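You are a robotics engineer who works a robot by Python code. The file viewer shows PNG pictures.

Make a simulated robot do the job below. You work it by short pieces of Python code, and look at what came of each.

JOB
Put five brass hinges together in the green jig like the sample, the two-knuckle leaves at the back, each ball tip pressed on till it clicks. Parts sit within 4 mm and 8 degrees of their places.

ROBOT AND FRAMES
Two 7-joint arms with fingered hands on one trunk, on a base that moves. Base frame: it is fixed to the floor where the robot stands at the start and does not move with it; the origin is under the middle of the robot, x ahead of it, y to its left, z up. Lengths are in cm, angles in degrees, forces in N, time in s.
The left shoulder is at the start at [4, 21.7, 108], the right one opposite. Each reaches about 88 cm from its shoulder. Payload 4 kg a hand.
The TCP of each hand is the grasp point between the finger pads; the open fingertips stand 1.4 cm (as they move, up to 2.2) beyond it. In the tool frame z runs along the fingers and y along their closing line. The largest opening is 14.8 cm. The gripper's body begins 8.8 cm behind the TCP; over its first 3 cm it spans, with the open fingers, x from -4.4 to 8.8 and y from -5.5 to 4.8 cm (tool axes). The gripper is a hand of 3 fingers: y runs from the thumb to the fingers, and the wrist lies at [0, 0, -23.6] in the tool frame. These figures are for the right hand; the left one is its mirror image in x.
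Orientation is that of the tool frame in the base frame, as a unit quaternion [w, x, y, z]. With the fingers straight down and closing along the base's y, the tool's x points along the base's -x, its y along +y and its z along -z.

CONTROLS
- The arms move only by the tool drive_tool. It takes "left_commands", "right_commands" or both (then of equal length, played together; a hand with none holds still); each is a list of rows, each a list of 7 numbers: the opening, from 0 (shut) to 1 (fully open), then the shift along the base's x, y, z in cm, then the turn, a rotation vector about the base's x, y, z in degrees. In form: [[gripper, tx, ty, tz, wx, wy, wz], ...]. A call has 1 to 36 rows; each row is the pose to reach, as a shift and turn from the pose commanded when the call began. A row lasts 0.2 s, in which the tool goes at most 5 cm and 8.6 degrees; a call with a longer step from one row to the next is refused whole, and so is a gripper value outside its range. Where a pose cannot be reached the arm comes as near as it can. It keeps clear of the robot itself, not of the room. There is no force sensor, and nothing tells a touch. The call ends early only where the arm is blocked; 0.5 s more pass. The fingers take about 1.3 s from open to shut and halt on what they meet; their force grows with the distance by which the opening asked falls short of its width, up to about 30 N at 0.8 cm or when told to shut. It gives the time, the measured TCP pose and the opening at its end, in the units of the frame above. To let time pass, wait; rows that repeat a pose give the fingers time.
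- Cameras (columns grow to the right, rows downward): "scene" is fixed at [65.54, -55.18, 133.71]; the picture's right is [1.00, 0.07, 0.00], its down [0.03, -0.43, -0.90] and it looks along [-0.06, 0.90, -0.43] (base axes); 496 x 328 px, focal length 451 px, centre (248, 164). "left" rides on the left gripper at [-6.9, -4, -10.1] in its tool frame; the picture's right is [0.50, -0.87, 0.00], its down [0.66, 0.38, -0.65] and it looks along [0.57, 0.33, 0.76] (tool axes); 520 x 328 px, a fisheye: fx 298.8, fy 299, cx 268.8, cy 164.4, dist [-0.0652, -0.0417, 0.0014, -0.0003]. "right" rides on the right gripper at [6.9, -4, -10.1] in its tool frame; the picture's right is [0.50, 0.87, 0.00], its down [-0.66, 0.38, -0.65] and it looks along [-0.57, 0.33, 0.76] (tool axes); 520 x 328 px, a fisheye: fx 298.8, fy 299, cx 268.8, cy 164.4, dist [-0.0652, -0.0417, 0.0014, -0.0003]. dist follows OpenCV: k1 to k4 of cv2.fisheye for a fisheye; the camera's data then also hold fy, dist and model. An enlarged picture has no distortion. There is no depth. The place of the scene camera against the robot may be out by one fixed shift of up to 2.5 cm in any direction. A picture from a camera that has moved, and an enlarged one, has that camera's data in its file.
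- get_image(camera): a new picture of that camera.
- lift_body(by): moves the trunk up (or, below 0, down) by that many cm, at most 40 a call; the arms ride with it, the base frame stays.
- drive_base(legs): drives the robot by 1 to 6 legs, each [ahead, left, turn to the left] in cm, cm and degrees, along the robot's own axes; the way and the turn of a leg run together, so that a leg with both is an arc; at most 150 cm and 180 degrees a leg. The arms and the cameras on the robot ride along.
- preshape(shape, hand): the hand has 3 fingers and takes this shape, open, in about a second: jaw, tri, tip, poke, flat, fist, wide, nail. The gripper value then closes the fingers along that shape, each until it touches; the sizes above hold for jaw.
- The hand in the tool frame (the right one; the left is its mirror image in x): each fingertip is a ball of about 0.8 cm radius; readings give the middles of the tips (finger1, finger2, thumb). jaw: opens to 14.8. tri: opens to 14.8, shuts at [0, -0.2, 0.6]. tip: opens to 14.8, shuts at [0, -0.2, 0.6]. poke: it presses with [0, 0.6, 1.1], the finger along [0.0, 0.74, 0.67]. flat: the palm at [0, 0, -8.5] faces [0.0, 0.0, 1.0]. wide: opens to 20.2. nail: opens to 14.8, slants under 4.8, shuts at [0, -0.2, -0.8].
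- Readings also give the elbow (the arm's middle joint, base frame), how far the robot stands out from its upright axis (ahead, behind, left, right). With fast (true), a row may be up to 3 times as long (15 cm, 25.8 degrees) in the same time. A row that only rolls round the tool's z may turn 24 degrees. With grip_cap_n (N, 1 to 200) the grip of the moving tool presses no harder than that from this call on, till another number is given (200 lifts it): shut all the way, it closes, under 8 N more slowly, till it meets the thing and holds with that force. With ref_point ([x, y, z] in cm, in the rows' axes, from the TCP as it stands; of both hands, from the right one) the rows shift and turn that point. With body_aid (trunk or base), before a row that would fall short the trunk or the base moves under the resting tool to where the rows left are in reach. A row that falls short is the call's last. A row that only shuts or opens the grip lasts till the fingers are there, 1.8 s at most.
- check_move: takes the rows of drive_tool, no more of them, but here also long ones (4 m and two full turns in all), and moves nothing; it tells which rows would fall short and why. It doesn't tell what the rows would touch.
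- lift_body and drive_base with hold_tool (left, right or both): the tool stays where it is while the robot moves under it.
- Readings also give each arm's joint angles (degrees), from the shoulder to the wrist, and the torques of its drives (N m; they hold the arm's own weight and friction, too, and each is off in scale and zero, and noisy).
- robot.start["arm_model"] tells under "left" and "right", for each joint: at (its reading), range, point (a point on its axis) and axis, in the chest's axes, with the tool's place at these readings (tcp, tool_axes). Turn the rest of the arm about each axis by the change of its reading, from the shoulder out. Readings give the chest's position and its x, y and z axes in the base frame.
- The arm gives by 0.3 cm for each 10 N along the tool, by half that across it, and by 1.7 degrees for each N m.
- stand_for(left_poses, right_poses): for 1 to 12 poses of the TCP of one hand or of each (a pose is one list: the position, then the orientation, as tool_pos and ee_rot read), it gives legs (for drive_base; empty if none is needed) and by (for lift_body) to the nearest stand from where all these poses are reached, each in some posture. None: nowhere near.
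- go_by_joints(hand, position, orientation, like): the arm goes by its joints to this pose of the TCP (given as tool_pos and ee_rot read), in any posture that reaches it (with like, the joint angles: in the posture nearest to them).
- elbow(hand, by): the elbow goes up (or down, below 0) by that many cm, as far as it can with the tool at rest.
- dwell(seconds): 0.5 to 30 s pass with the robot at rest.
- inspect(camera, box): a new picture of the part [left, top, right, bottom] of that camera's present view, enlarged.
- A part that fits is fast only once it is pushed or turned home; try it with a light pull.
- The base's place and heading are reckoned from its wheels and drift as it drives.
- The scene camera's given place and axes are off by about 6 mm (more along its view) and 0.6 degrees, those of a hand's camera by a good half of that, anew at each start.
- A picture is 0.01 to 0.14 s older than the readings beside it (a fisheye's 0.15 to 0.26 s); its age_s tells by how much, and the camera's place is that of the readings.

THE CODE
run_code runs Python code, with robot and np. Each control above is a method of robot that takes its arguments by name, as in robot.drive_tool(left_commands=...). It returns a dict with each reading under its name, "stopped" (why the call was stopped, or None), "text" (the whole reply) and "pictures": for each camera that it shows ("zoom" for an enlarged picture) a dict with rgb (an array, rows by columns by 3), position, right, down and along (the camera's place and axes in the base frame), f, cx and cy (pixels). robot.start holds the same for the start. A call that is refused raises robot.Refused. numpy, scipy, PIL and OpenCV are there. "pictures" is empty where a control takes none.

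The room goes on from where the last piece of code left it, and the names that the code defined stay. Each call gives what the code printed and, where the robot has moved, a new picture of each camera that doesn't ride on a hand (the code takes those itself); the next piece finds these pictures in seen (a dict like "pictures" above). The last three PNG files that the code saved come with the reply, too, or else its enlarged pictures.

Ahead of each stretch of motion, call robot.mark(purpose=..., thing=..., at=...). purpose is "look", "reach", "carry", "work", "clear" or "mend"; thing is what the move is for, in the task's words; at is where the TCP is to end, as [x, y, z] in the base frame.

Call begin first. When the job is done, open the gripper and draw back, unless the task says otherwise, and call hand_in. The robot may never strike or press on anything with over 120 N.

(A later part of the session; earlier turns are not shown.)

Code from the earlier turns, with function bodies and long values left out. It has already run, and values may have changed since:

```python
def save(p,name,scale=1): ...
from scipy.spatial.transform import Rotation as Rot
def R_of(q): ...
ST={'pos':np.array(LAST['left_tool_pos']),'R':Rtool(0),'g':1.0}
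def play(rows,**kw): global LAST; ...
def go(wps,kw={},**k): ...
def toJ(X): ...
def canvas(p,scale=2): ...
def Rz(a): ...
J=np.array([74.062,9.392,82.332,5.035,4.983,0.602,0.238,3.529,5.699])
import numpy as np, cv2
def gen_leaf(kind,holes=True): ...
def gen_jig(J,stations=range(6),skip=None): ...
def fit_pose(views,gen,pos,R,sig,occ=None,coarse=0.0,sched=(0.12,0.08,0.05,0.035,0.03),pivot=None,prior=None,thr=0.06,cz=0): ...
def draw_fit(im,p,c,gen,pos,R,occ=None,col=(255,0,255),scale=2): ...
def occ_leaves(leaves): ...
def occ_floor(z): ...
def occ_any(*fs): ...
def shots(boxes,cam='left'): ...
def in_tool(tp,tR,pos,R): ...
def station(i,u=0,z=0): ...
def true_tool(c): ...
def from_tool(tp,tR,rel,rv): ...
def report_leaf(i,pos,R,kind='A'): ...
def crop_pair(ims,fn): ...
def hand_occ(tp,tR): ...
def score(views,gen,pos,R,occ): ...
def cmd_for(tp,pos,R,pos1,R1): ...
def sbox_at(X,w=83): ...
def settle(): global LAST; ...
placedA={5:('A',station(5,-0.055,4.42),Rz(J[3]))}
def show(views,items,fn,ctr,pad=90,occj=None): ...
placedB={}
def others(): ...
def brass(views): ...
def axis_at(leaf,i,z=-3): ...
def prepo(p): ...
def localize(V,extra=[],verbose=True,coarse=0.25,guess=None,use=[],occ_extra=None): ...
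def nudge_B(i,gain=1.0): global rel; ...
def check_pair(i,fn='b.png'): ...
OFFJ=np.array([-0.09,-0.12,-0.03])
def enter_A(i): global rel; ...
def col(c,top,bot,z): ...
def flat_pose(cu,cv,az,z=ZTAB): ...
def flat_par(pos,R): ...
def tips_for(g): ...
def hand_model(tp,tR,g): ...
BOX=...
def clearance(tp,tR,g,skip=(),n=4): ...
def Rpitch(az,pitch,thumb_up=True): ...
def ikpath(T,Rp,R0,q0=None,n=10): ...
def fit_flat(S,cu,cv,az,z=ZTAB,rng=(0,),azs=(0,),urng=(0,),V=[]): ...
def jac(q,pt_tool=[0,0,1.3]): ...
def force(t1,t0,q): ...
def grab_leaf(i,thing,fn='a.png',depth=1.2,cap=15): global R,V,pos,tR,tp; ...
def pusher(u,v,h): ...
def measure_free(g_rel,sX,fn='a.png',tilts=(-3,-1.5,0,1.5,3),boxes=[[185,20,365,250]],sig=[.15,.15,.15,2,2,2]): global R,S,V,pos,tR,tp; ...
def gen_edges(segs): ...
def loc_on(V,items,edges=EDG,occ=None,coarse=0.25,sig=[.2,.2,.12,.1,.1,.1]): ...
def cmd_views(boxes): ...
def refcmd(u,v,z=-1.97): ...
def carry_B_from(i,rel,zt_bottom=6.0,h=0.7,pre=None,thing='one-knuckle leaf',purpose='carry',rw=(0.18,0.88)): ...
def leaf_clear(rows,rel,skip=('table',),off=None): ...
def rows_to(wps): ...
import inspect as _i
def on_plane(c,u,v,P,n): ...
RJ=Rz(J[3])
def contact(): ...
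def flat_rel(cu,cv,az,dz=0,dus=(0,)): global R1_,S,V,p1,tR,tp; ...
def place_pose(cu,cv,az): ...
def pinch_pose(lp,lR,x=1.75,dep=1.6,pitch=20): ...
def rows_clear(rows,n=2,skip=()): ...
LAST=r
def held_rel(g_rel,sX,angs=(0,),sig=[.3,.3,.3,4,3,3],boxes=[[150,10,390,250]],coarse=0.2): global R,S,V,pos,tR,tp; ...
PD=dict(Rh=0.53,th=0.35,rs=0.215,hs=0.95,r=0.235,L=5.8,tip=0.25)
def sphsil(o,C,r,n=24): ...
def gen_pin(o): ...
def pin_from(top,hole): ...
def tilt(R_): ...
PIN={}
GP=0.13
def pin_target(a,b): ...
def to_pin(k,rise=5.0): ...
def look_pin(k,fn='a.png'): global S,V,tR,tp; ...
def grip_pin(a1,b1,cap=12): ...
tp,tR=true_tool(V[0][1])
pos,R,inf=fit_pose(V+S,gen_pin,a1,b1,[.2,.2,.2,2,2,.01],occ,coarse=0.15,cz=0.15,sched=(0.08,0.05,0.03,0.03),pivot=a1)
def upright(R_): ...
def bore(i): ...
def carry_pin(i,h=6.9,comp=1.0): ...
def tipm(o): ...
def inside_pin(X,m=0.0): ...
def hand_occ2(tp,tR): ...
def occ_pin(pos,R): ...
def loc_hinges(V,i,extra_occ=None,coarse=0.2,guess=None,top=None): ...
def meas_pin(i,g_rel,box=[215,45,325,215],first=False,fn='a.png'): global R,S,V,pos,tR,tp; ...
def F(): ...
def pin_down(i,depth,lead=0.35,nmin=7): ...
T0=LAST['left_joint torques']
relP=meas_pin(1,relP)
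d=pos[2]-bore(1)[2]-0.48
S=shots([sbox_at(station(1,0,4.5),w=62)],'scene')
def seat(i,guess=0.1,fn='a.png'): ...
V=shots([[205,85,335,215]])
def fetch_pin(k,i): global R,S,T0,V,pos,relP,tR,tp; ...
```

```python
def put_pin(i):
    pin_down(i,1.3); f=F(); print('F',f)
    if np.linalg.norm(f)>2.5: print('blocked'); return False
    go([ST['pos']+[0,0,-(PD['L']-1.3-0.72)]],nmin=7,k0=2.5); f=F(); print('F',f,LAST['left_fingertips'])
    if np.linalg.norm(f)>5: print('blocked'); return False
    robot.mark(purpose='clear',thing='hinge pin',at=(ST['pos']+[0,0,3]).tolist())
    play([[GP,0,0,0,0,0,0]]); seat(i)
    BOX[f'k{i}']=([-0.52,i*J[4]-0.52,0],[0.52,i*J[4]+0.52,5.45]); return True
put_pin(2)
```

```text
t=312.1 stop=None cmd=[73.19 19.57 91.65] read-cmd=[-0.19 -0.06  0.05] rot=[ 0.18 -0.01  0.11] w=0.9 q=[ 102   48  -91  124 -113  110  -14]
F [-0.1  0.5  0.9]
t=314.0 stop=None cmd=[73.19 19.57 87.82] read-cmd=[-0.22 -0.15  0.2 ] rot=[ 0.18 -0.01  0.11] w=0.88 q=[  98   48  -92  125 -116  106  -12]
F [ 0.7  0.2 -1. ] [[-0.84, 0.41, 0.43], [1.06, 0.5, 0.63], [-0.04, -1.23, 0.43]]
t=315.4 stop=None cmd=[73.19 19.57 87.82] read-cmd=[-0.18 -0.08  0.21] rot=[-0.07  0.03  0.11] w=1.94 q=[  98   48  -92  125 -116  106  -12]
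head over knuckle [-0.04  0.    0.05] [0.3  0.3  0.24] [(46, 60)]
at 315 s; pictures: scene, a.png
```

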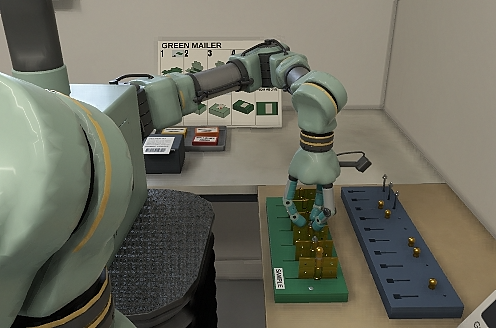

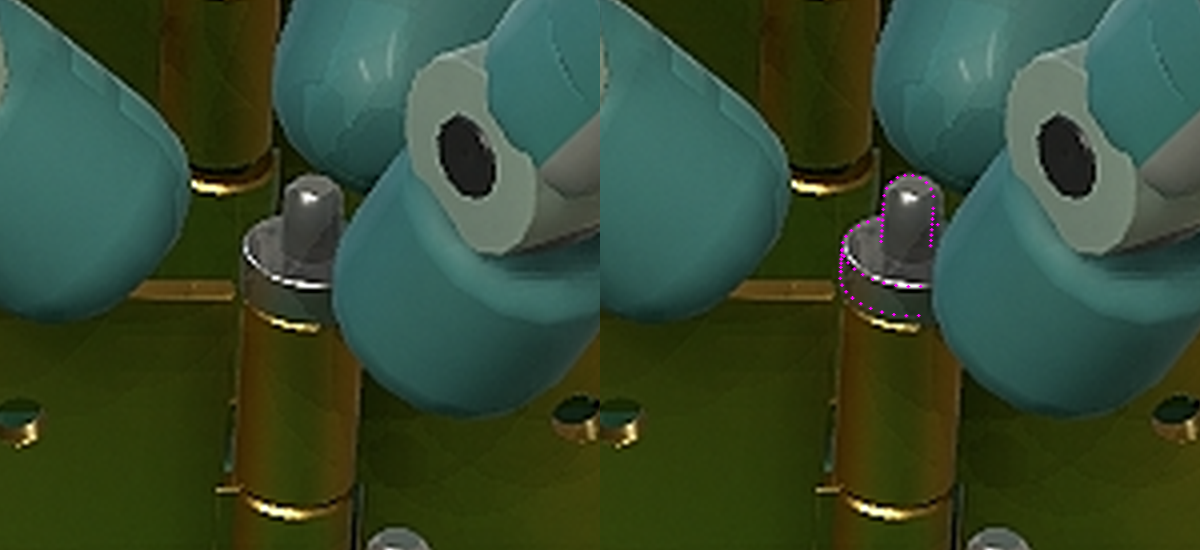

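```python
def fetch_pin(k,i):
    global V,S,tp,tR,pos,R,relP,T0
    del BOX[f'pin{k}']
    play(to_pin(k,rise=3.0)); settle(); a1,b1=look_pin(k,fn='b.png')
    assert np.linalg.norm(a1-PIN[k][0])<0.3
    grip_pin(a1,b1); assert 0.5<LAST['left_grip_width']<1.1
    V=cmd_views([[205,85,335,215]]); tp,tR=true_tool(V[0][1]); S=shots([sbox_at(a1)],'scene')
    occ=occ_any(hand_occ2(tp,tR),occ_floor(J[2]+0.55)); X=tp+tR.apply([0,0.0,0.55])
    pos,R,inf=fit_pose(V+S,gen_pin,X,upright(b1)*b1,[.2,.2,.2,2,2,.01],occ,coarse=0.2,cz=0.15,sched=(0.14,0.1,0.08,0.05,0.03,0.03),pivot=X); relP=in_tool(tp,tR,pos,R); print(toJ(pos).round(2),tilt(R),inf['inl'],relP)
    assert abs(tilt(R)).max()<6
    relP=(np.r_[relP[0][:2],-0.5],relP[1]); pos,R=from_tool(tp,tR,*relP)
    play(carry_pin(i,h=6.7)); settle(); T0=LAST['left_joint torques']; print(LAST['left_fingertips'])
    relP=meas_pin(i,relP,first=True); print(relP)
fetch_pin(2,3)
```

```text
t=318.1 stop=None cmd=[92.7  33.63 89.1 ] read-cmd=[-0.06 -0.1   0.11] rot=[-0.18  0.18  0.1 ] w=1.95 q=[ 102   41 -103   68 -114  107  -63]
pin in hand view [20.46 22.36  4.13] [ 0.7 -1. ] [-0.22 -0.14  0.03 -0.27 -0.2   0.  ] [(87, 134)]
t=321.1 stop=None cmd=[92.49 33.49 86.94] read-cmd=[-0.13  0.14  0.02] rot=[-0.18  0.18  0.1 ] w=0.78 q=[ 100   42 -102   70 -114  105  -60]
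[[-0.89, 0.6, 0.58], [0.78, 0.34, 0.53], [-0.02, -1.27, 0.62]] 0.75
[20.59 22.31  4.25] [ 1.2 -0.9] [(58, 85), (58, 70)] (array([ 0.094, -0.146, -0.503]), array([  1.4 ,   0.79, -35.14]))
t=324.9 stop=None cmd=[72.63 24.43 93.81] read-cmd=[-0.14 -0.11  0.1 ] rot=[-0.08  0.25 -0.01] w=0.71 q=[ 108   54  -93  124 -112  113  -22]
[[-0.97, 0.55, 0.68], [0.75, 0.46, 0.62], [-0.02, -1.27, 0.62]]
A by scene [-0.    0.    0.    0.02  0.06 -0.05] [(129, 140)]
loc [-0.04  0.04  0.12  0.05 -0.    0.03] [(57, 101), (49, 90), (38, 38)]
tool-cmd [-0.05 -0.16 -0.15]
[0.58 0.49 0.58 0.58 0.58] [(116, 140), (109, 122)] head [ 0.08 -0.05  6.56] tip [ 0.01 -0.17  0.71] axis at mouth [-0.   -0.18] tilt [0.7 1.1]
(array([ 0.12 , -0.178, -0.516]), array([  0.14,   1.56, -35.15]))
at 325 s; pictures: scene, b.png, a.png
```

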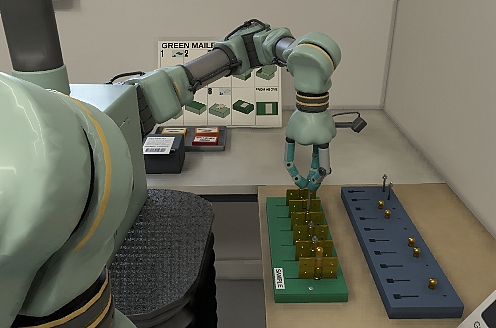

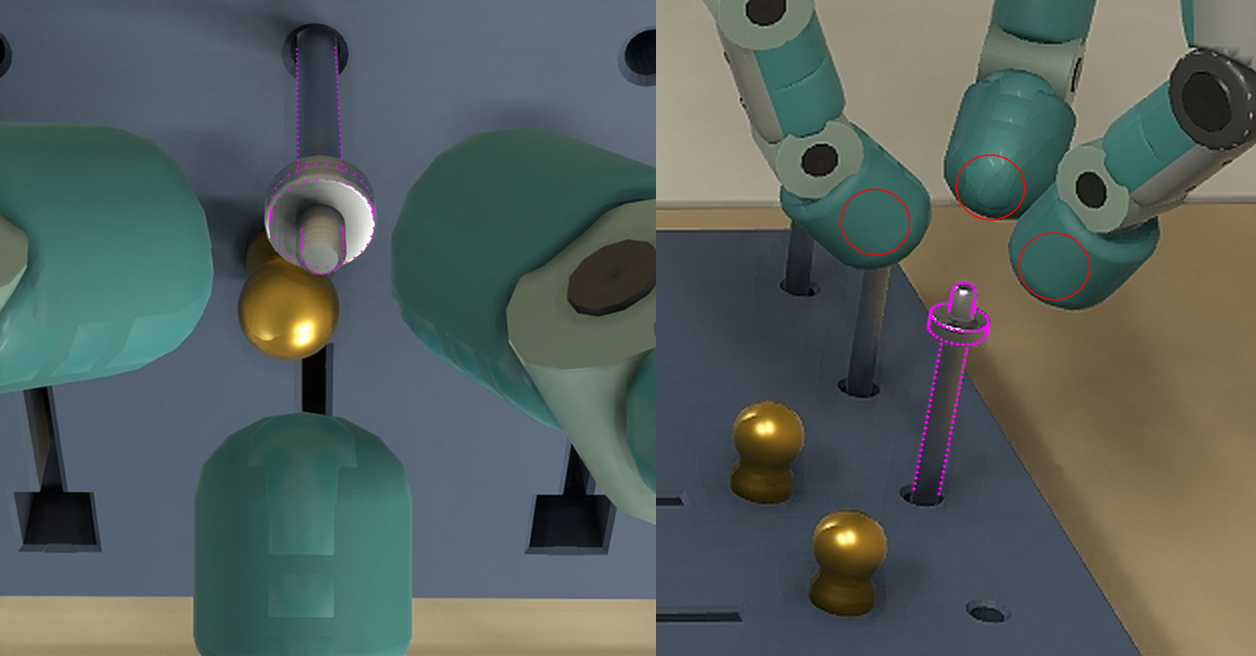

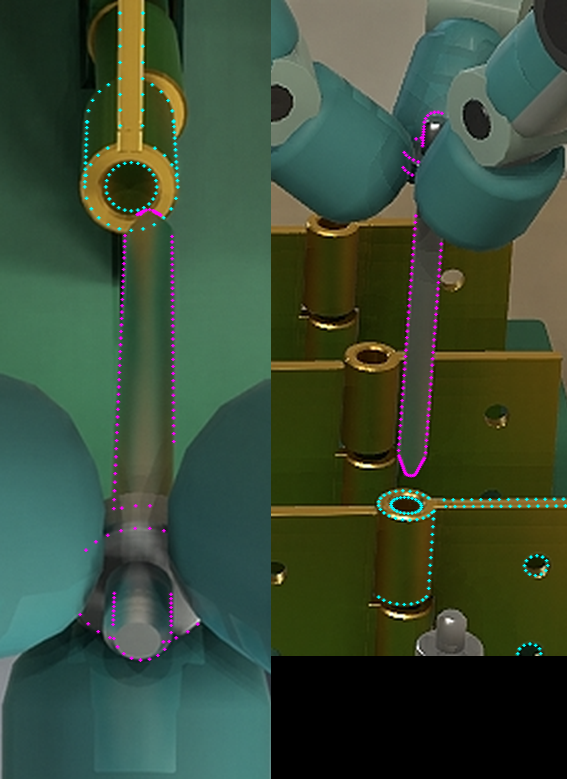

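```python
put_pin(3)
```

```text
t=327.1 stop=None cmd=[72.54 24.47 91.8 ] read-cmd=[-0.14 -0.08  0.18] rot=[ 0.06  0.04 -0.02] w=0.75 q=[ 106   54  -94  126 -115  111  -19]
F [-0.4  0.1  1.2]
t=328.7 stop=None cmd=[72.54 24.47 87.97] read-cmd=[-0.33 -0.16  0.13] rot=[ 0.06  0.04 -0.02] w=0.76 q=[ 101   55  -96  128 -119  107  -16]
F [0.  0.2 1.1] [[-0.97, 0.55, 0.68], [0.9, 0.44, 0.66], [0.05, -1.2, 0.53]]
t=330.1 stop=None cmd=[72.54 24.47 87.97] read-cmd=[-0.34 -0.17  0.13] rot=[ 0.06  0.04 -0.02] w=1.89 q=[ 101   55  -96  128 -119  107  -16]
head over knuckle [-0.    0.    0.07] [0.34 0.34 0.26] [(39, 46)]
at 330 s; pictures: scene, a.png
```

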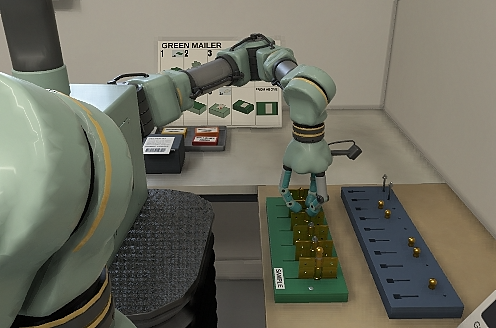

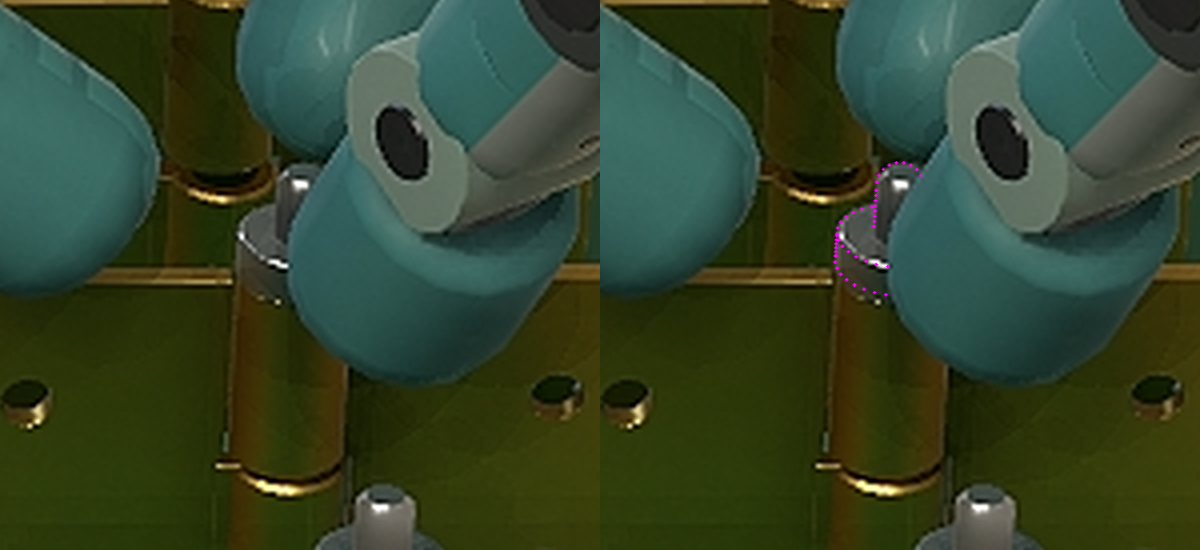

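```python
exec(_i.getsource(fetch_pin).replace('<0.3','<0.45').replace("grip_pin(a1,b1);","a1=a1*0.65+PIN[k][0]*0.35; grip_pin(a1,b1);"))
fetch_pin(3,4)
```

```text
t=332.9 stop=None cmd=[92.27 37.72 89.15] read-cmd=[-0.25 -0.12  0.21] rot=[-0.25  0.04 -0.04] w=1.97 q=[ 103   44 -104   67 -114  107  -68]
pin in hand view [20.58 26.56  4.17] [0.7 1.3] [ 0.   -0.1   0.02 -0.91  0.84 -0.  ] [(89, 136)]
t=336.1 stop=None cmd=[92.24 37.63 86.96] read-cmd=[-0.21 -0.12  0.46] rot=[-0.22 -0.07 -0.04] w=0.89 q=[ 100   44 -104   68 -114  105  -66]
[[-0.54, 0.29, 0.26], [0.79, 0.57, 0.42], [-0.01, -0.72, 0.47]] 0.86
[20.46 26.44  4.25] [-0.3  0.4] [(30, 33), (50, 60)] (array([-0.129, -0.036, -0.534]), array([ -0.2 ,  -0.3 , -35.15]))
t=340.0 stop=None cmd=[72.47 29.44 93.81] read-cmd=[-0.26 -0.22  0.15] rot=[-0.25  0.13  0.1 ] w=0.76 q=[ 111   60  -97  122 -113  116  -32]
[[-0.38, 0.27, 0.29], [0.77, 0.35, 0.38], [-0.03, -0.4, 0.31]]
A by scene [-0.    0.   -0.    0.04  0.   -0.02] [(136, 144)]
loc [-0.03  0.09 -0.05  0.03  0.01  0.07] [(42, 100), (50, 98), (44, 51)]
tool-cmd [-0.06 -0.21  0.02]
[0.3  0.3  0.32 0.34 0.32] [(45, 84), (42, 116)] head [-0.   -0.24  6.53] tip [-0.17 -0.17  0.68] axis at mouth [-0.19 -0.17] tilt [ 1.7 -0.7]
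(array([-0.227, -0.159, -0.708]), array([  0.76,   1.1 , -35.14]))
at 340 s; pictures: scene, b.png, a.png
```

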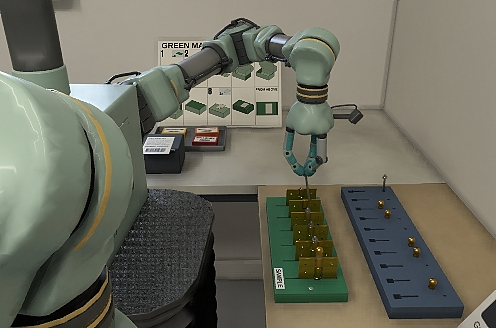

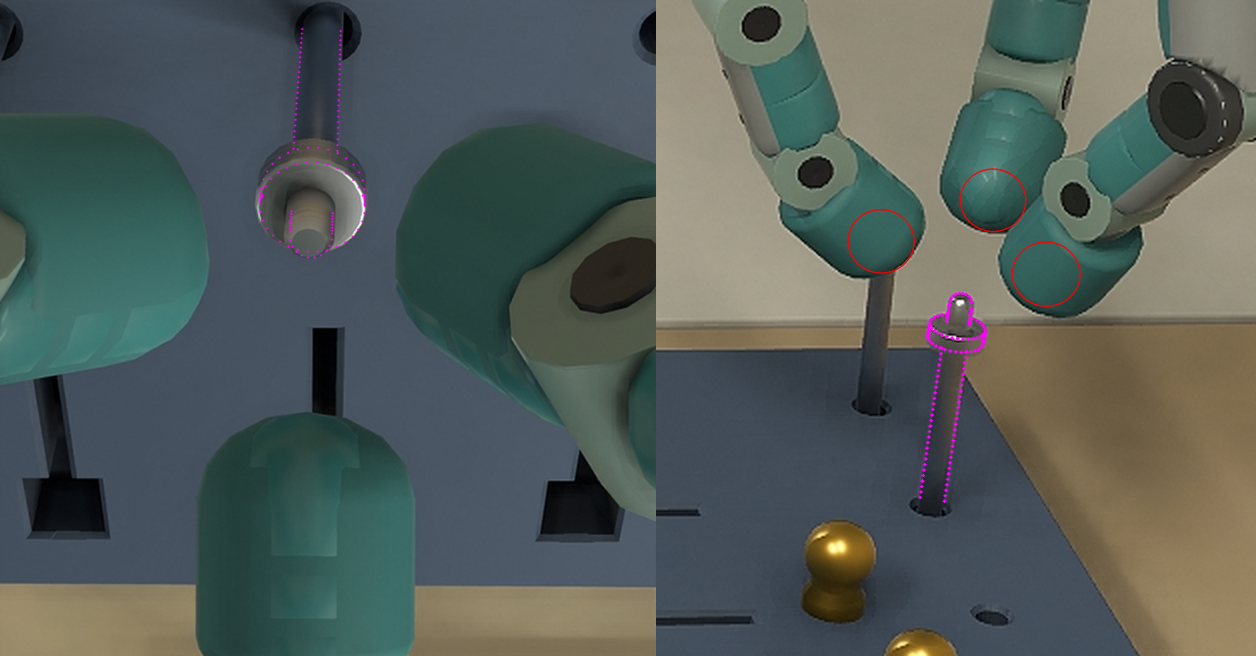

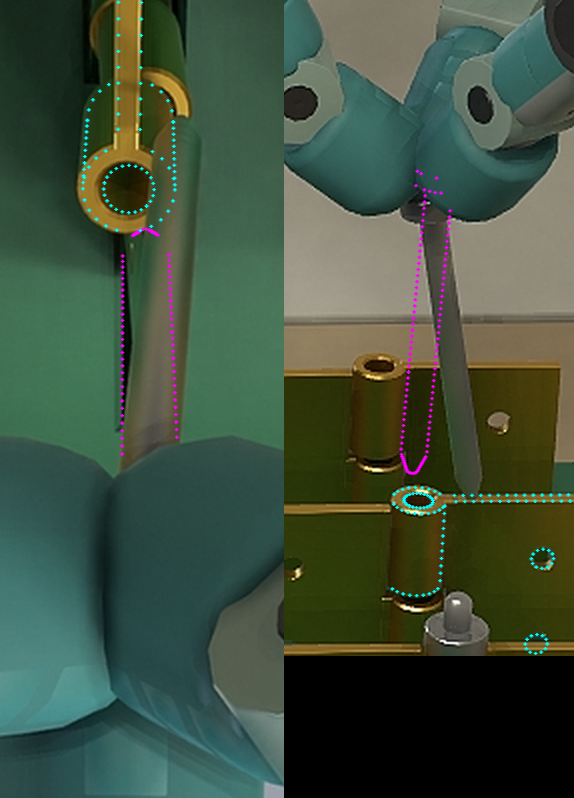

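```python
print(F())
save(V[0][0],'b.png',1.5); save(S[0][0],'c.png',2)
tp,tR=true_tool(V[0][1]); occ=occ_any(hand_occ2(tp,tR),lambda X,o:X[:,2]<J[2]+4.0); cands=[]
X=tp+tR.apply([0,0,1.1])
for du in (-14,-12,-10,-8):
  for dv in (-2,1,4,7):
    a=RJ.apply([np.tan(np.radians(du)),np.tan(np.radians(dv)),1]); R0=Rot.align_vectors([a/np.linalg.norm(a)],[[0,0,1]])[0]
    cands.append(fit_pose(V+S,gen_pin,X,R0,[.2,.2,.25,2,2,.01],occ,coarse=0.15,cz=0.15,sched=(0.14,0.1,0.07,0.05,0.035,0.03),pivot=X,thr=0.04))
sc_=[score(V+S,gen_pin,c_[0],c_[1],occ) for c_ in cands]; pos,R,inf=cands[int(np.argmax(sc_))]; B0=bore(4)
print(np.round(sc_,2),inf['inl'],'head',Rz(-J[3]).apply(pos-B0).round(2),'tip',Rz(-J[3]).apply(pos+R.apply([0,0,-PD['L']])-B0).round(2),tilt(R),'tips in pin frame',R.inv().apply(tp+tR.apply(LAST['left_fingertips'])-pos).round(2).tolist())
show(V+S,[(gen_pin,pos,R,occ,(255,0,255))],'a.png',np.array([pos+R.apply([0,0,1]),B0+[1,0,-1.5]]),pad=150)
```

```text
[0. 0. 0.]
[0.32 0.32 0.35 0.35 0.34 0.35 0.35 0.35 0.53 0.49 0.54 0.35 0.47 0.52
 0.54 0.54] [(85, 95), (117, 127)] head [-0.12 -0.16  6.04] tip [ 0.86 -0.5   0.28] [-9.8  3.4] tips in pin frame [[0.53, 0.59, 0.85], [-0.46, -0.01, 0.92], [0.62, -0.16, 0.78]]
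at 340 s; pictures: b.png, c.png, a.png
```

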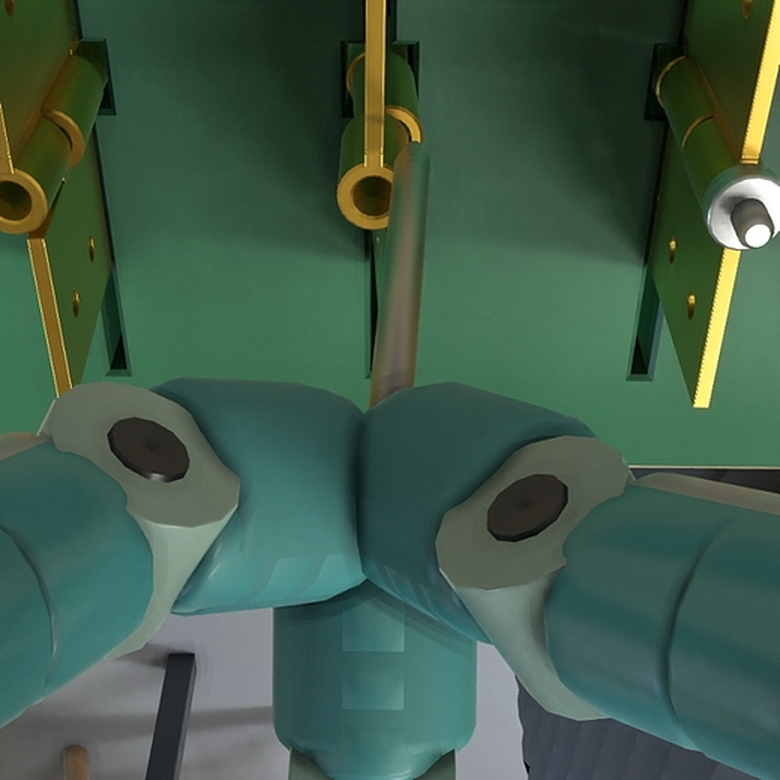

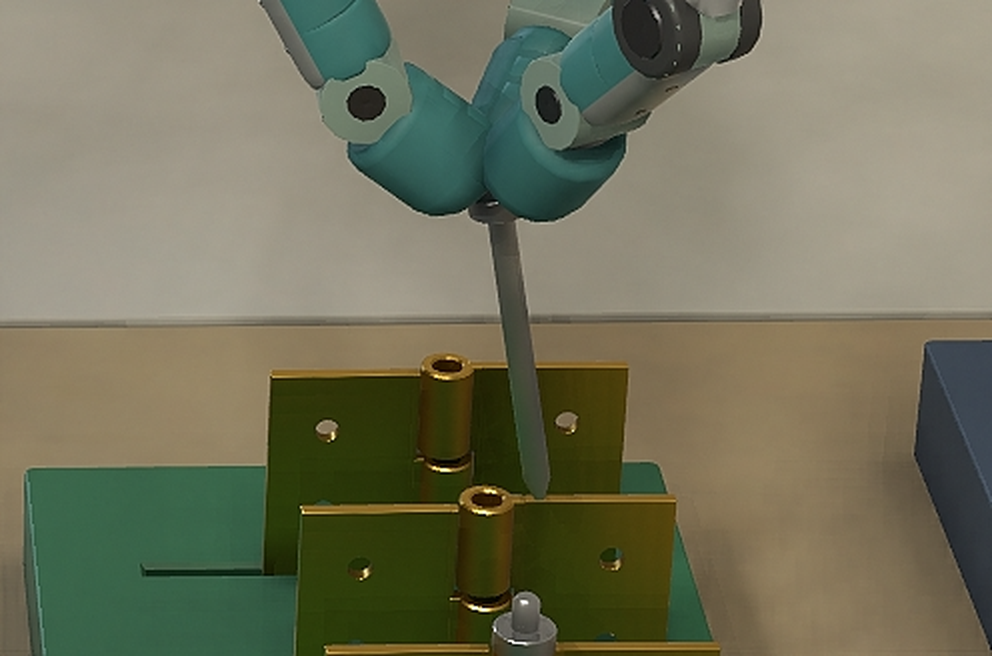

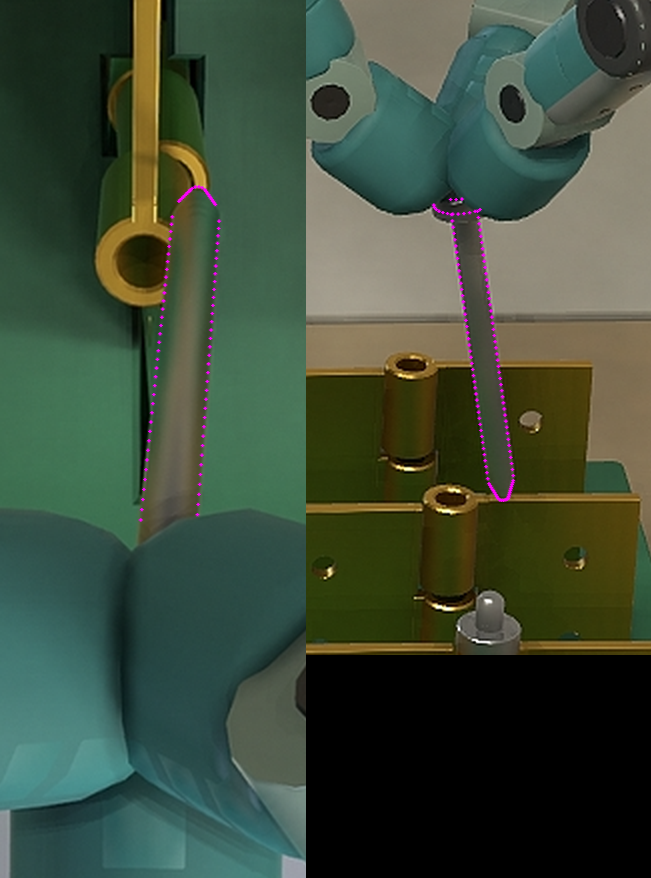

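```python
relP=in_tool(tp,tR,pos,R)
D=upright(R); c1,cR=cmd_for(tp,pos,R,bore(4)+[0,0,PD['L']+0.36],D*R)
robot.mark(purpose='mend',thing='hinge pin',at=c1.tolist())
go([c1],R1=cR,nmin=4); settle(); print(LAST['left_fingertips'],F())
relP=meas_pin(4,relP,box=[205,35,335,205]); print(relP)
```

```text
t=341.6 stop=None cmd=[72.78 29.56 93.94] read-cmd=[-0.33 -0.13  0.29] rot=[-0.15  0.17  0.17] w=0.76 q=[ 112   55 -102  113 -111  123  -40]
[[-0.38, 0.27, 0.29], [0.77, 0.35, 0.38], [-0.03, -0.4, 0.31]] [ 0.4 -0.4 -1.4]
loc [ 0.08 -0.01 -0.05  0.03 -0.    0.09] [(15, 34), (73, 98), (54, 100)]
tool-cmd [-0.17 -0.11  0.02]
[0.6] [(90, 95), (112, 119)] head [-0.03  0.11  6.3 ] tip [0.   0.11 0.45] axis at mouth [0.   0.11] tilt [-0.3  0.1]
(array([-0.229, -0.053, -1.093]), array([ -5.99,  -9.43, -34.98]))
at 342 s; pictures: scene, a.png
```

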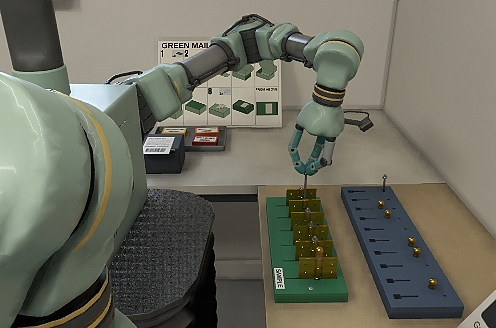

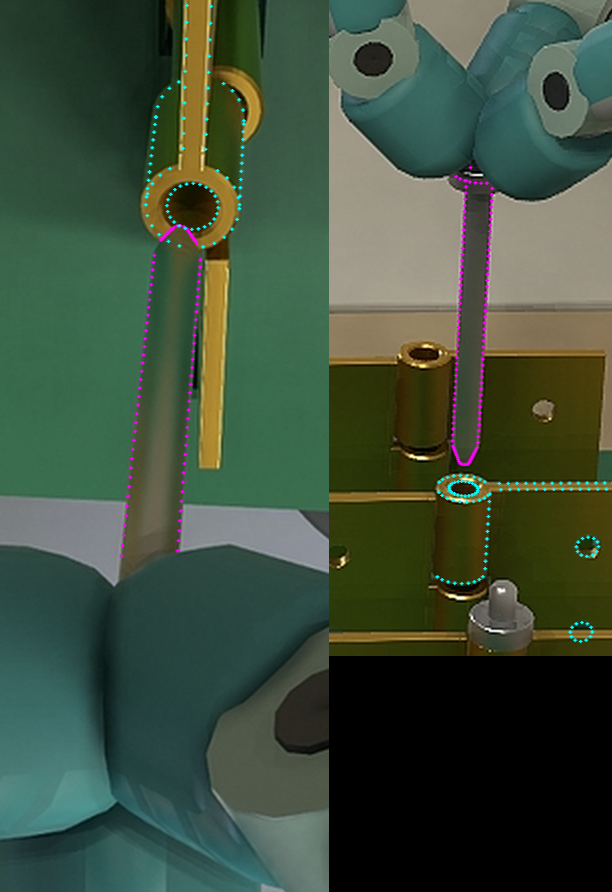

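```python
def put_pin(i,lead=0.35,stop=0.72):
    global T0
    T0=LAST['left_joint torques']
    pin_down(i,1.3,lead=lead); f=F(); print('F',f)
    if np.linalg.norm(f)>2.5: print('blocked'); return False
    go([ST['pos']+[0,0,-(PD['L']-1.3-stop)]],nmin=7,k0=2.5); f=F(); print('F',f,LAST['left_fingertips'])
    if np.linalg.norm(f)>5: print('blocked'); return False
    robot.mark(purpose='clear',thing='hinge pin',at=(ST['pos']+[0,0,3]).tolist())
    play([[GP,0,0,0,0,0,0]]); seat(i)
    BOX[f'k{i}']=([-0.52,i*J[4]-0.52,0],[0.52,i*J[4]+0.52,5.45]); return True
put_pin(4,lead=0.2,stop=0.35)
```

```text
t=343.9 stop=None cmd=[72.82 29.45 92.18] read-cmd=[-0.23 -0.05  0.17] rot=[-0.08 -0.07  0.16] w=0.76 q=[ 110   55 -102  114 -112  121  -38]
F [-0.4  0.6 -0.1]
t=345.9 stop=stopped in row 7 (left hand): the arm was blocked; the commanded pose is now the measured one cmd=[72.82 29.45 87.98] read-cmd=[ 0.17 -0.58  3.65] rot=[-0.19 -0.83  0.26] w=0.89 q=[ 109   55 -101  114 -112  119  -37]
time: 345.9
left_tool_pos: [72.99, 28.87, 91.63]
left_ee_rot: [-0.074, -0.302, 0.949, 0.048]
left_grip_width: 0.89
left_shape: jaw
left_fingertips: [[-0.45, 0.44, 0.36], [0.82, 0.41, 0.41], [0.07, -0.48, 0.29]]
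left_joint angles: [108.6, 54.7, -101.3, 114.0, -112.3, 119.1, -36.7]
left_joint torques: [11.67, -2.4, 5.29, -0.37, -0.1, -0.09, 0.09]
left_elbow: [59.65, 49.84, 114.65]
right_tool_pos: [55.06, -38.53, 102.82]
right_ee_rot: [-0.001, 0.0, 1.0, 0.001]
right_grip_width: 14.77
right_shape: jaw
right_fingertips: [[7.1, 4.1, 0.62], [-7.1, 4.12, 0.65], [-0.01, -8.18, 0.62]]
right_joint angles: [134.7, 86.1, -87.8, 135.7, -126.4, 165.2, 74.5]
right_joint torques: [4.12, -9.52, 4.46, -2.98, -0.06, 0.02, 0.14]
right_elbow: [41.02, -57.43, 111.68]
left joints allow a turn about the tool's z of: [140.0, -230.0]
trunk travel left (down, up): [-24.8, 25.8]
robot x, y, heading: [33.22, -0.06, -0.1]
stands out: [52.6, 27.6, 56.7, 64.8]
chest position: [33.38, -0.01, 107.75]
chest axes: [[1.0, 0.0019, -0.002], [-0.0019, 1.0, 0.0013], [0.002, -0.0013, 1.0]]
stopped in row 7 (left hand): the arm was blocked; the commanded pose is now the measured one
F [0.1 0.  5.3] [[-0.45, 0.44, 0.36], [0.82, 0.41, 0.41], [0.07, -0.48, 0.29]]
blocked
at 346 s; pictures: scene
```

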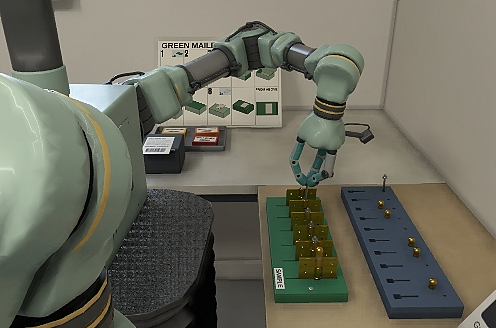

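```python
ST['pos']=np.array(LAST['left_tool_pos'])-[-0.2,-0.1,0.18]; ST['R']=R_of(LAST['left_ee_rot'])
S=shots([sbox_at(station(4,0,5.5))],'scene'); save(S[0][0],'b.png',2)
V=shots([[205,35,335,205]]); save(V[0][0],'c.png',1.5)
print(ST['pos'],F())
```

```text
[73.19 28.97 91.45] [0.1 0.  5.3]
at 346 s; pictures: b.png, c.png
```

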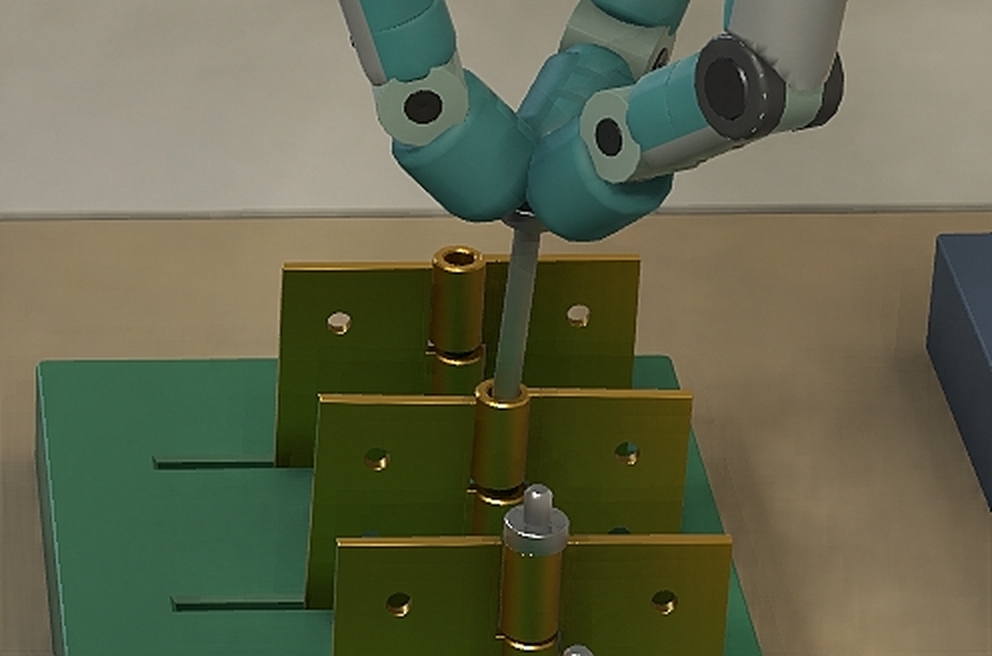

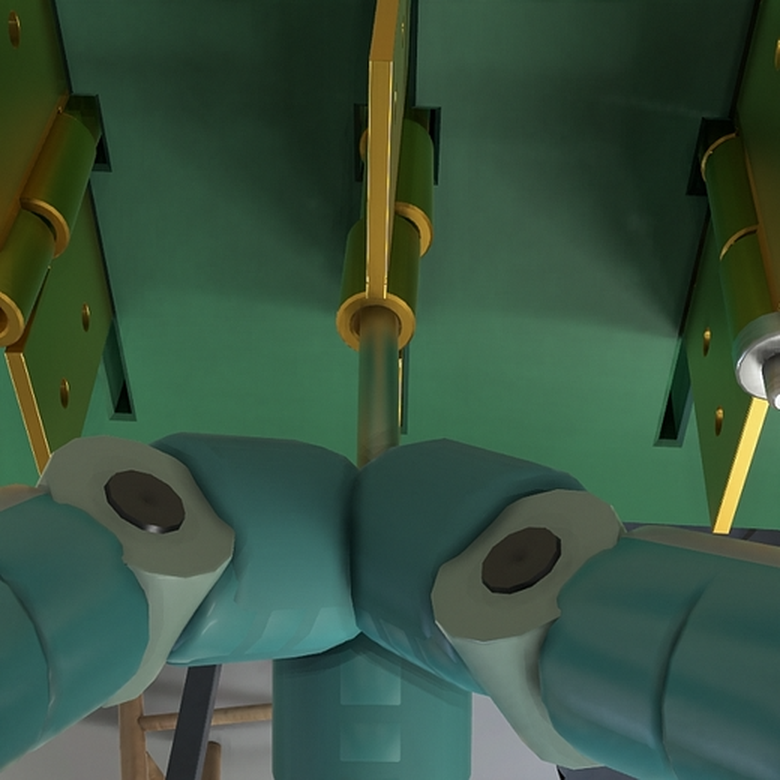

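```python
V=shots([[215,30,325,140]]); S=shots([sbox_at(station(4,0,3.5))],'scene'); save(V[0][0],'c.png',1.5)
t0,r0=true_tool(V[0][1]); g=from_tool(ST['pos']+OFFJ,r0,*relP)
Vb=shots([[205,35,335,205]])
V2,occj=localize(Vb+V,others(),guess=ST['pos']+OFFJ,coarse=0.35); tp,tR=true_tool(V2[0][1]); print('tool-cmd',(tp-ST['pos']).round(2))
ho=occ_any(hand_occ2(tp,tR),occ_floor(J[2]),occ_pin(bore(4)+[0.15,-0.15,3.9],Rot.identity()))
pa,Ra,inf=fit_pose(brass(V2[1:]+S),gen_leaf('A'),*placedA[4][1:],[.1,.1,.1,2,1,1],occ_any(ho,occ_leaves([placedB[4],placedA[3],placedB[3]])),coarse=0.1,sched=(0.1,0.07,0.05,0.035,0.03),pivot=station(4,0,-1)); print(inf['inl']); report_leaf(4,pa,Ra,'A')
oB=occ_any(ho,occ_leaves([('A',pa,Ra),placedA[3],placedB[3]])); cands=[]
for dv in (0,-0.1,-0.2,-0.3):
    cands.append(fit_pose(brass(V2[1:]+S),gen_leaf('B'),placedB[4][1]+RJ.apply([0,dv,0]),placedB[4][2],[.1,.1,.1,2,1,2],oB,sched=(0.07,0.05,0.035,0.03),pivot=station(4,0,1.5)))
sc_=[score(brass(V2[1:]+S),gen_leaf('B'),c_[0],c_[1],oB) for c_ in cands]; pb,Rb,inf=cands[int(np.argmax(sc_))]; print(np.round(sc_,2),inf['inl']); report_leaf(4,pb,Rb,'B')
print('B-A at the top of the middle knuckle',(axis_at(('B',pb,Rb),4,-1.88)-axis_at(('A',pa,Ra),4,-1.88)).round(2))
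show(V2[1:]+S,[(gen_leaf('A'),pa,Ra,occ_any(ho,occ_leaves([('B',pb,Rb)])),(0,255,255)),(gen_leaf('B'),pb,Rb,oB,(255,0,255)),(gen_jig(J),J[:3],Rz(J[3]),occj,(255,255,0))],'a.png',station(4,0,0)+RJ.apply([[-3.5,0,4.5],[3.5,0,4.5],[0,0,0]]),pad=170)
```

```text
loc [ 0.02 -0.24 -0.02  0.01  0.09 -0.03] [(45, 116), (13, 47), (80, 109), (34, 46)]
tool-cmd [-0.11  0.12 -0.01]
[(96, 145), (121, 132)]
top [0.123 0.053 4.391] bottom knuckle [ 0.065  0.044 -1.609] bottom outer [ 3.47   0.009 -1.642] tilt [-0.09  0.55 -0.58]
[0.55 0.52 0.48 0.37] [(27, 29), (115, 153)]
top [ 0.197 -0.164  4.474] bottom knuckle [ 0.136 -0.005 -1.523] bottom outer [-3.268  0.087 -1.486] tilt [ 1.51  0.61 -1.57]
B-A at the top of the middle knuckle [ 0.07 -0.16  0.08]
at 346 s; pictures: c.png, a.png
```

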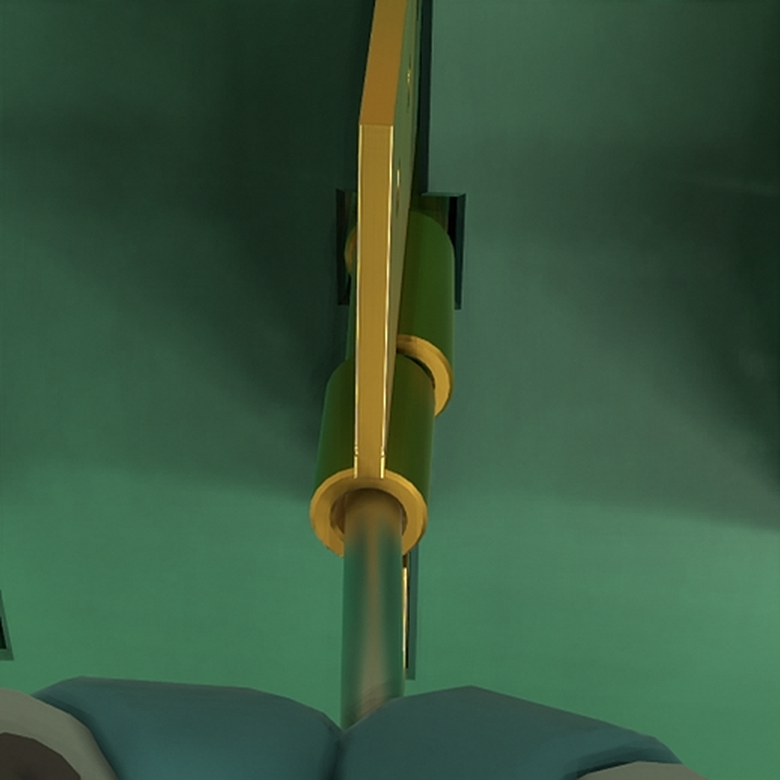

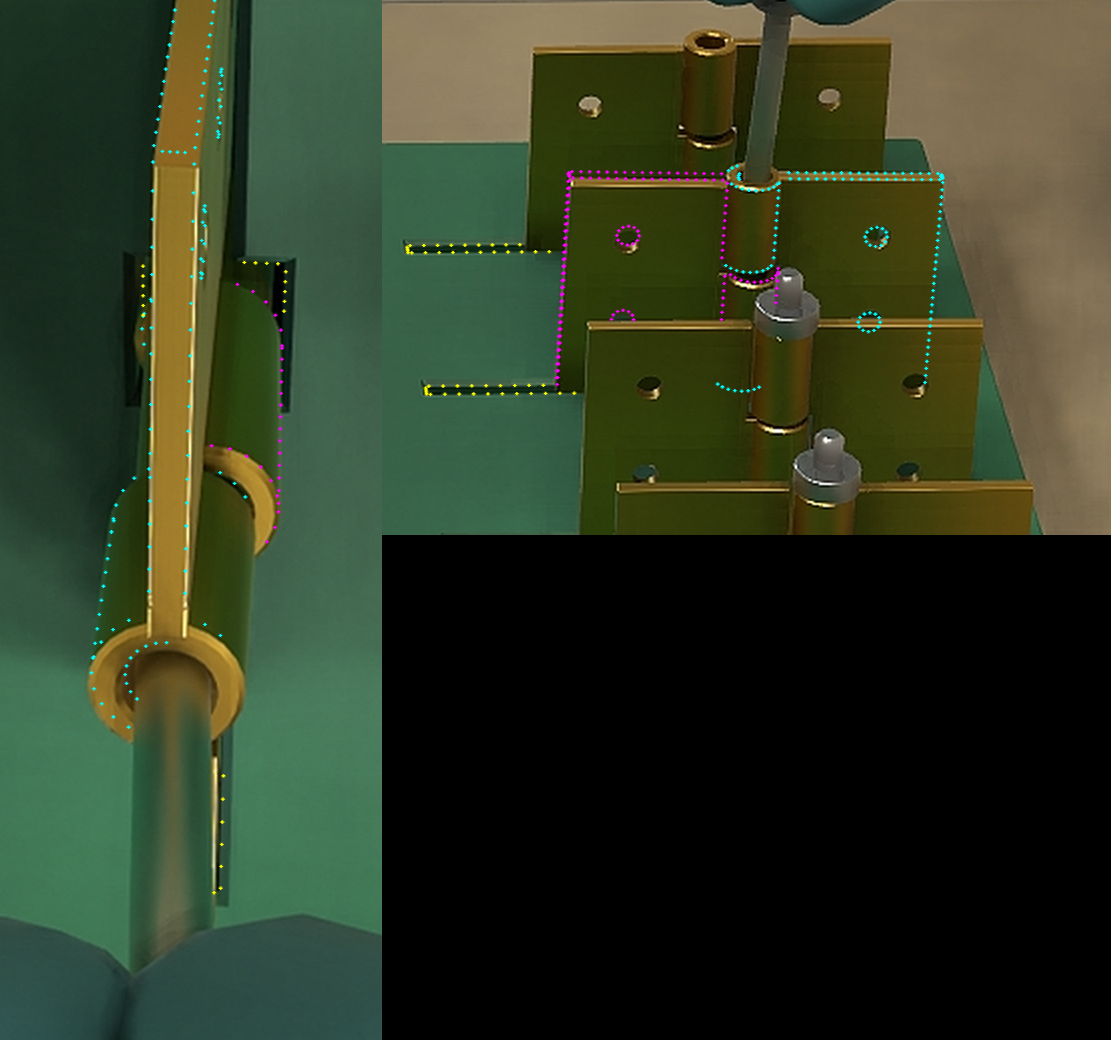

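```python
S=shots([sbox_at(station(4,0,6.5))],'scene'); occ=occ_any(hand_occ2(tp,tR),lambda X,o:X[:,2]<J[2]+4.5)
g=from_tool(tp,tR,*relP); pos,R,inf=fit_pose(V2[:1]+S,gen_pin,g[0],upright(g[1])*g[1],[.2,.2,.1,3,3,.01],occ,coarse=0.2,sched=(0.2,0.14,0.1,0.07,0.05,0.035,0.03),pivot=g[0],thr=0.04)
hd=Rz(-J[3]).apply(pos-pa); print(inf['inl'],'head',hd.round(2),tilt(R))
show(V2[:1]+S,[(gen_pin,pos,R,occ,(255,0,255))],'b.png',np.array([pos+R.apply([0,0,1]),pa+[0,0,-1.5]]),pad=150)
```

```text
[(42, 43), (57, 62)] head [ 0.26 -0.28  3.85] [ 2.9 -3.5]
at 346 s; pictures: b.png
```

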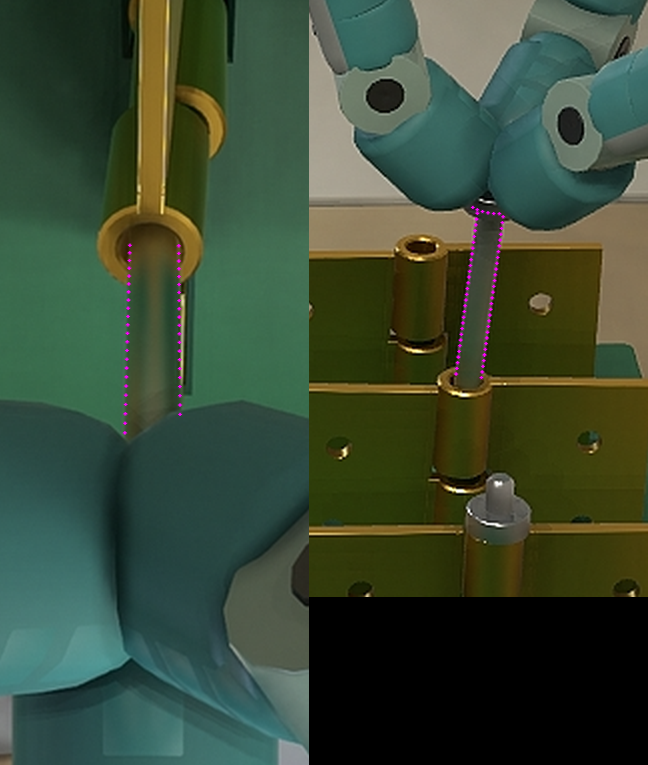

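```python
tip0=pos+R.apply([0,0,-PD['L']]); tip1=pa+RJ.apply([0.03,-0.18,0]); tip1[2]=tip0[2]+0.45
a=RJ.apply([0,np.tan(np.radians(-0.8)),1]); a/=np.linalg.norm(a); D=Rot.align_vectors([a],[R.apply([0,0,1])])[0]
c1,cR=cmd_for(tp,pos,R,tip1+a*PD['L'],D*R); print(c1-ST['pos'])
robot.mark(purpose='mend',thing='hinge pin',at=c1.tolist())
go([ST['pos']+[0,0,0.35],c1],R1=cR,rw=(0.3,1),nmin=5,corner=0.1); settle(); print(LAST['left_fingertips'],F())
def hinge_state(i,g_rel,hz=3.9):
    global V,S,tp,tR,pos,R,pa,Ra,pb,Rb
    Vb=shots([[205,35,335,205],[215,30,325,140]]); S=shots([sbox_at(station(i,0,5))],'scene')
    V,occj=localize(Vb,others(),guess=ST['pos']+OFFJ,coarse=0.35); tp,tR=true_tool(V[0][1]); print('tool-cmd',(tp-ST['pos']).round(2))
    g=from_tool(tp,tR,*g_rel); occ=occ_any(hand_occ2(tp,tR),lambda X,o:X[:,2]<J[2]+4.5)
    pos,R,inf=fit_pose(V[:1]+S,gen_pin,g[0],g[1],[.2,.2,.1,3,3,.01],occ,coarse=0.15,sched=(0.2,0.14,0.1,0.07,0.05,0.035,0.03),pivot=g[0],thr=0.04)
    print('pin',inf['inl'],'head',axis_at((0,pos,R),i,0).round(2),'tip',axis_at((0,pos,R),i,-PD['L']).round(2),tilt(R))
    ho=occ_any(hand_occ2(tp,tR),occ_floor(J[2]),occ_pin(pos,R)); near=[placedA[i-1],placedB[i-1]]; cands=[]; oA=occ_any(ho,occ_leaves([('B',pb,Rb)]+near))
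    for da in (-2,-1,0,1,2):
        D=Rot.from_rotvec(np.radians(RJ.apply([da,0,0]))); pv=station(i,0,-1.5)
        cands.append(fit_pose(brass(V[1:]+S),gen_leaf('A'),pv+D.apply(pa-pv),D*Ra,[.1,.1,.1,2,1,1],oA,sched=(0.07,0.05,0.035,0.03),pivot=station(i,0,-1)))
    pa,Ra,inf=max(cands,key=lambda c_:score(brass(V[1:]+S),gen_leaf('A'),c_[0],c_[1],oA)); report_leaf(i,pa,Ra,'A')
    oB=occ_any(ho,occ_leaves([('A',pa,Ra)]+near)); cands=[]
    for dv in (0.1,0,-0.1):
      for dz in (0,-0.15): cands.append(fit_pose(brass(V[1:]+S),gen_leaf('B'),pb+RJ.apply([0,dv,dz]),Rb,[.1,.1,.1,2,1,2],oB,sched=(0.07,0.05,0.035,0.03),pivot=station(i,0,1.5)))
    pb,Rb,inf=max(cands,key=lambda c_:score(brass(V[1:]+S),gen_leaf('B'),c_[0],c_[1],oB)); report_leaf(i,pb,Rb,'B')
    print('at the middle knuckle top: A',axis_at(('A',pa,Ra),i,-1.88).round(2),'B',axis_at(('B',pb,Rb),i,-1.88).round(2))
    show(V[1:]+S,[(gen_leaf('A'),pa,Ra,occ_any(ho,occ_leaves([('B',pb,Rb)])),(0,255,255)),(gen_leaf('B'),pb,Rb,oB,(255,0,255)),(gen_pin,pos,R,occ,(255,255,0))],'a.png',station(i,0,0)+RJ.apply([[-3.5,0,4.5],[3.5,0,4.5],[0,0,0],[0,0,8]]),pad=130)
    return in_tool(tp,tR,pos,R)
relP=hinge_state(4,in_tool(tp,tR,pos,R))
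```

```text
[-0.28684604  0.04580743  0.48695587]
t=347.8 stop=None cmd=[72.9  29.02 91.94] read-cmd=[-0.16 -0.01  0.2 ] rot=[-0.14  0.18 -0.03] w=0.8 q=[ 108   58  -99  117 -112  117  -35]
[[-0.38, 0.31, 0.3], [0.82, 0.41, 0.41], [-0.03, -0.51, 0.31]] [-0.   0.3  0.2]
loc [ 0.06 -0.12  0.02 -0.    0.1  -0.14] [(38, 113), (14, 49), (65, 115), (28, 49)]
tool-cmd [-0.15 -0.   -0.05]
pin [(39, 47), (68, 75)] head [ 0.13 -0.38  8.66] tip [ 0.06 -0.21  2.81] [ 0.7 -1.7]
top [ 0.089 -0.204  4.383] bottom knuckle [ 5.900e-02  1.000e-03 -1.614e+00] bottom outer [ 3.464  0.008 -1.63 ] tilt [1.96 0.28 0.1 ]
top [ 0.117 -0.23   4.37 ] bottom knuckle [ 0.116  0.126 -1.619] bottom outer [-3.288  0.211 -1.614] tilt [ 3.4   0.05 -1.45]
at the middle knuckle top: A [ 0.08 -0.14  2.5 ] B [ 0.12 -0.12  2.49]
at 348 s; pictures: scene, a.png
```

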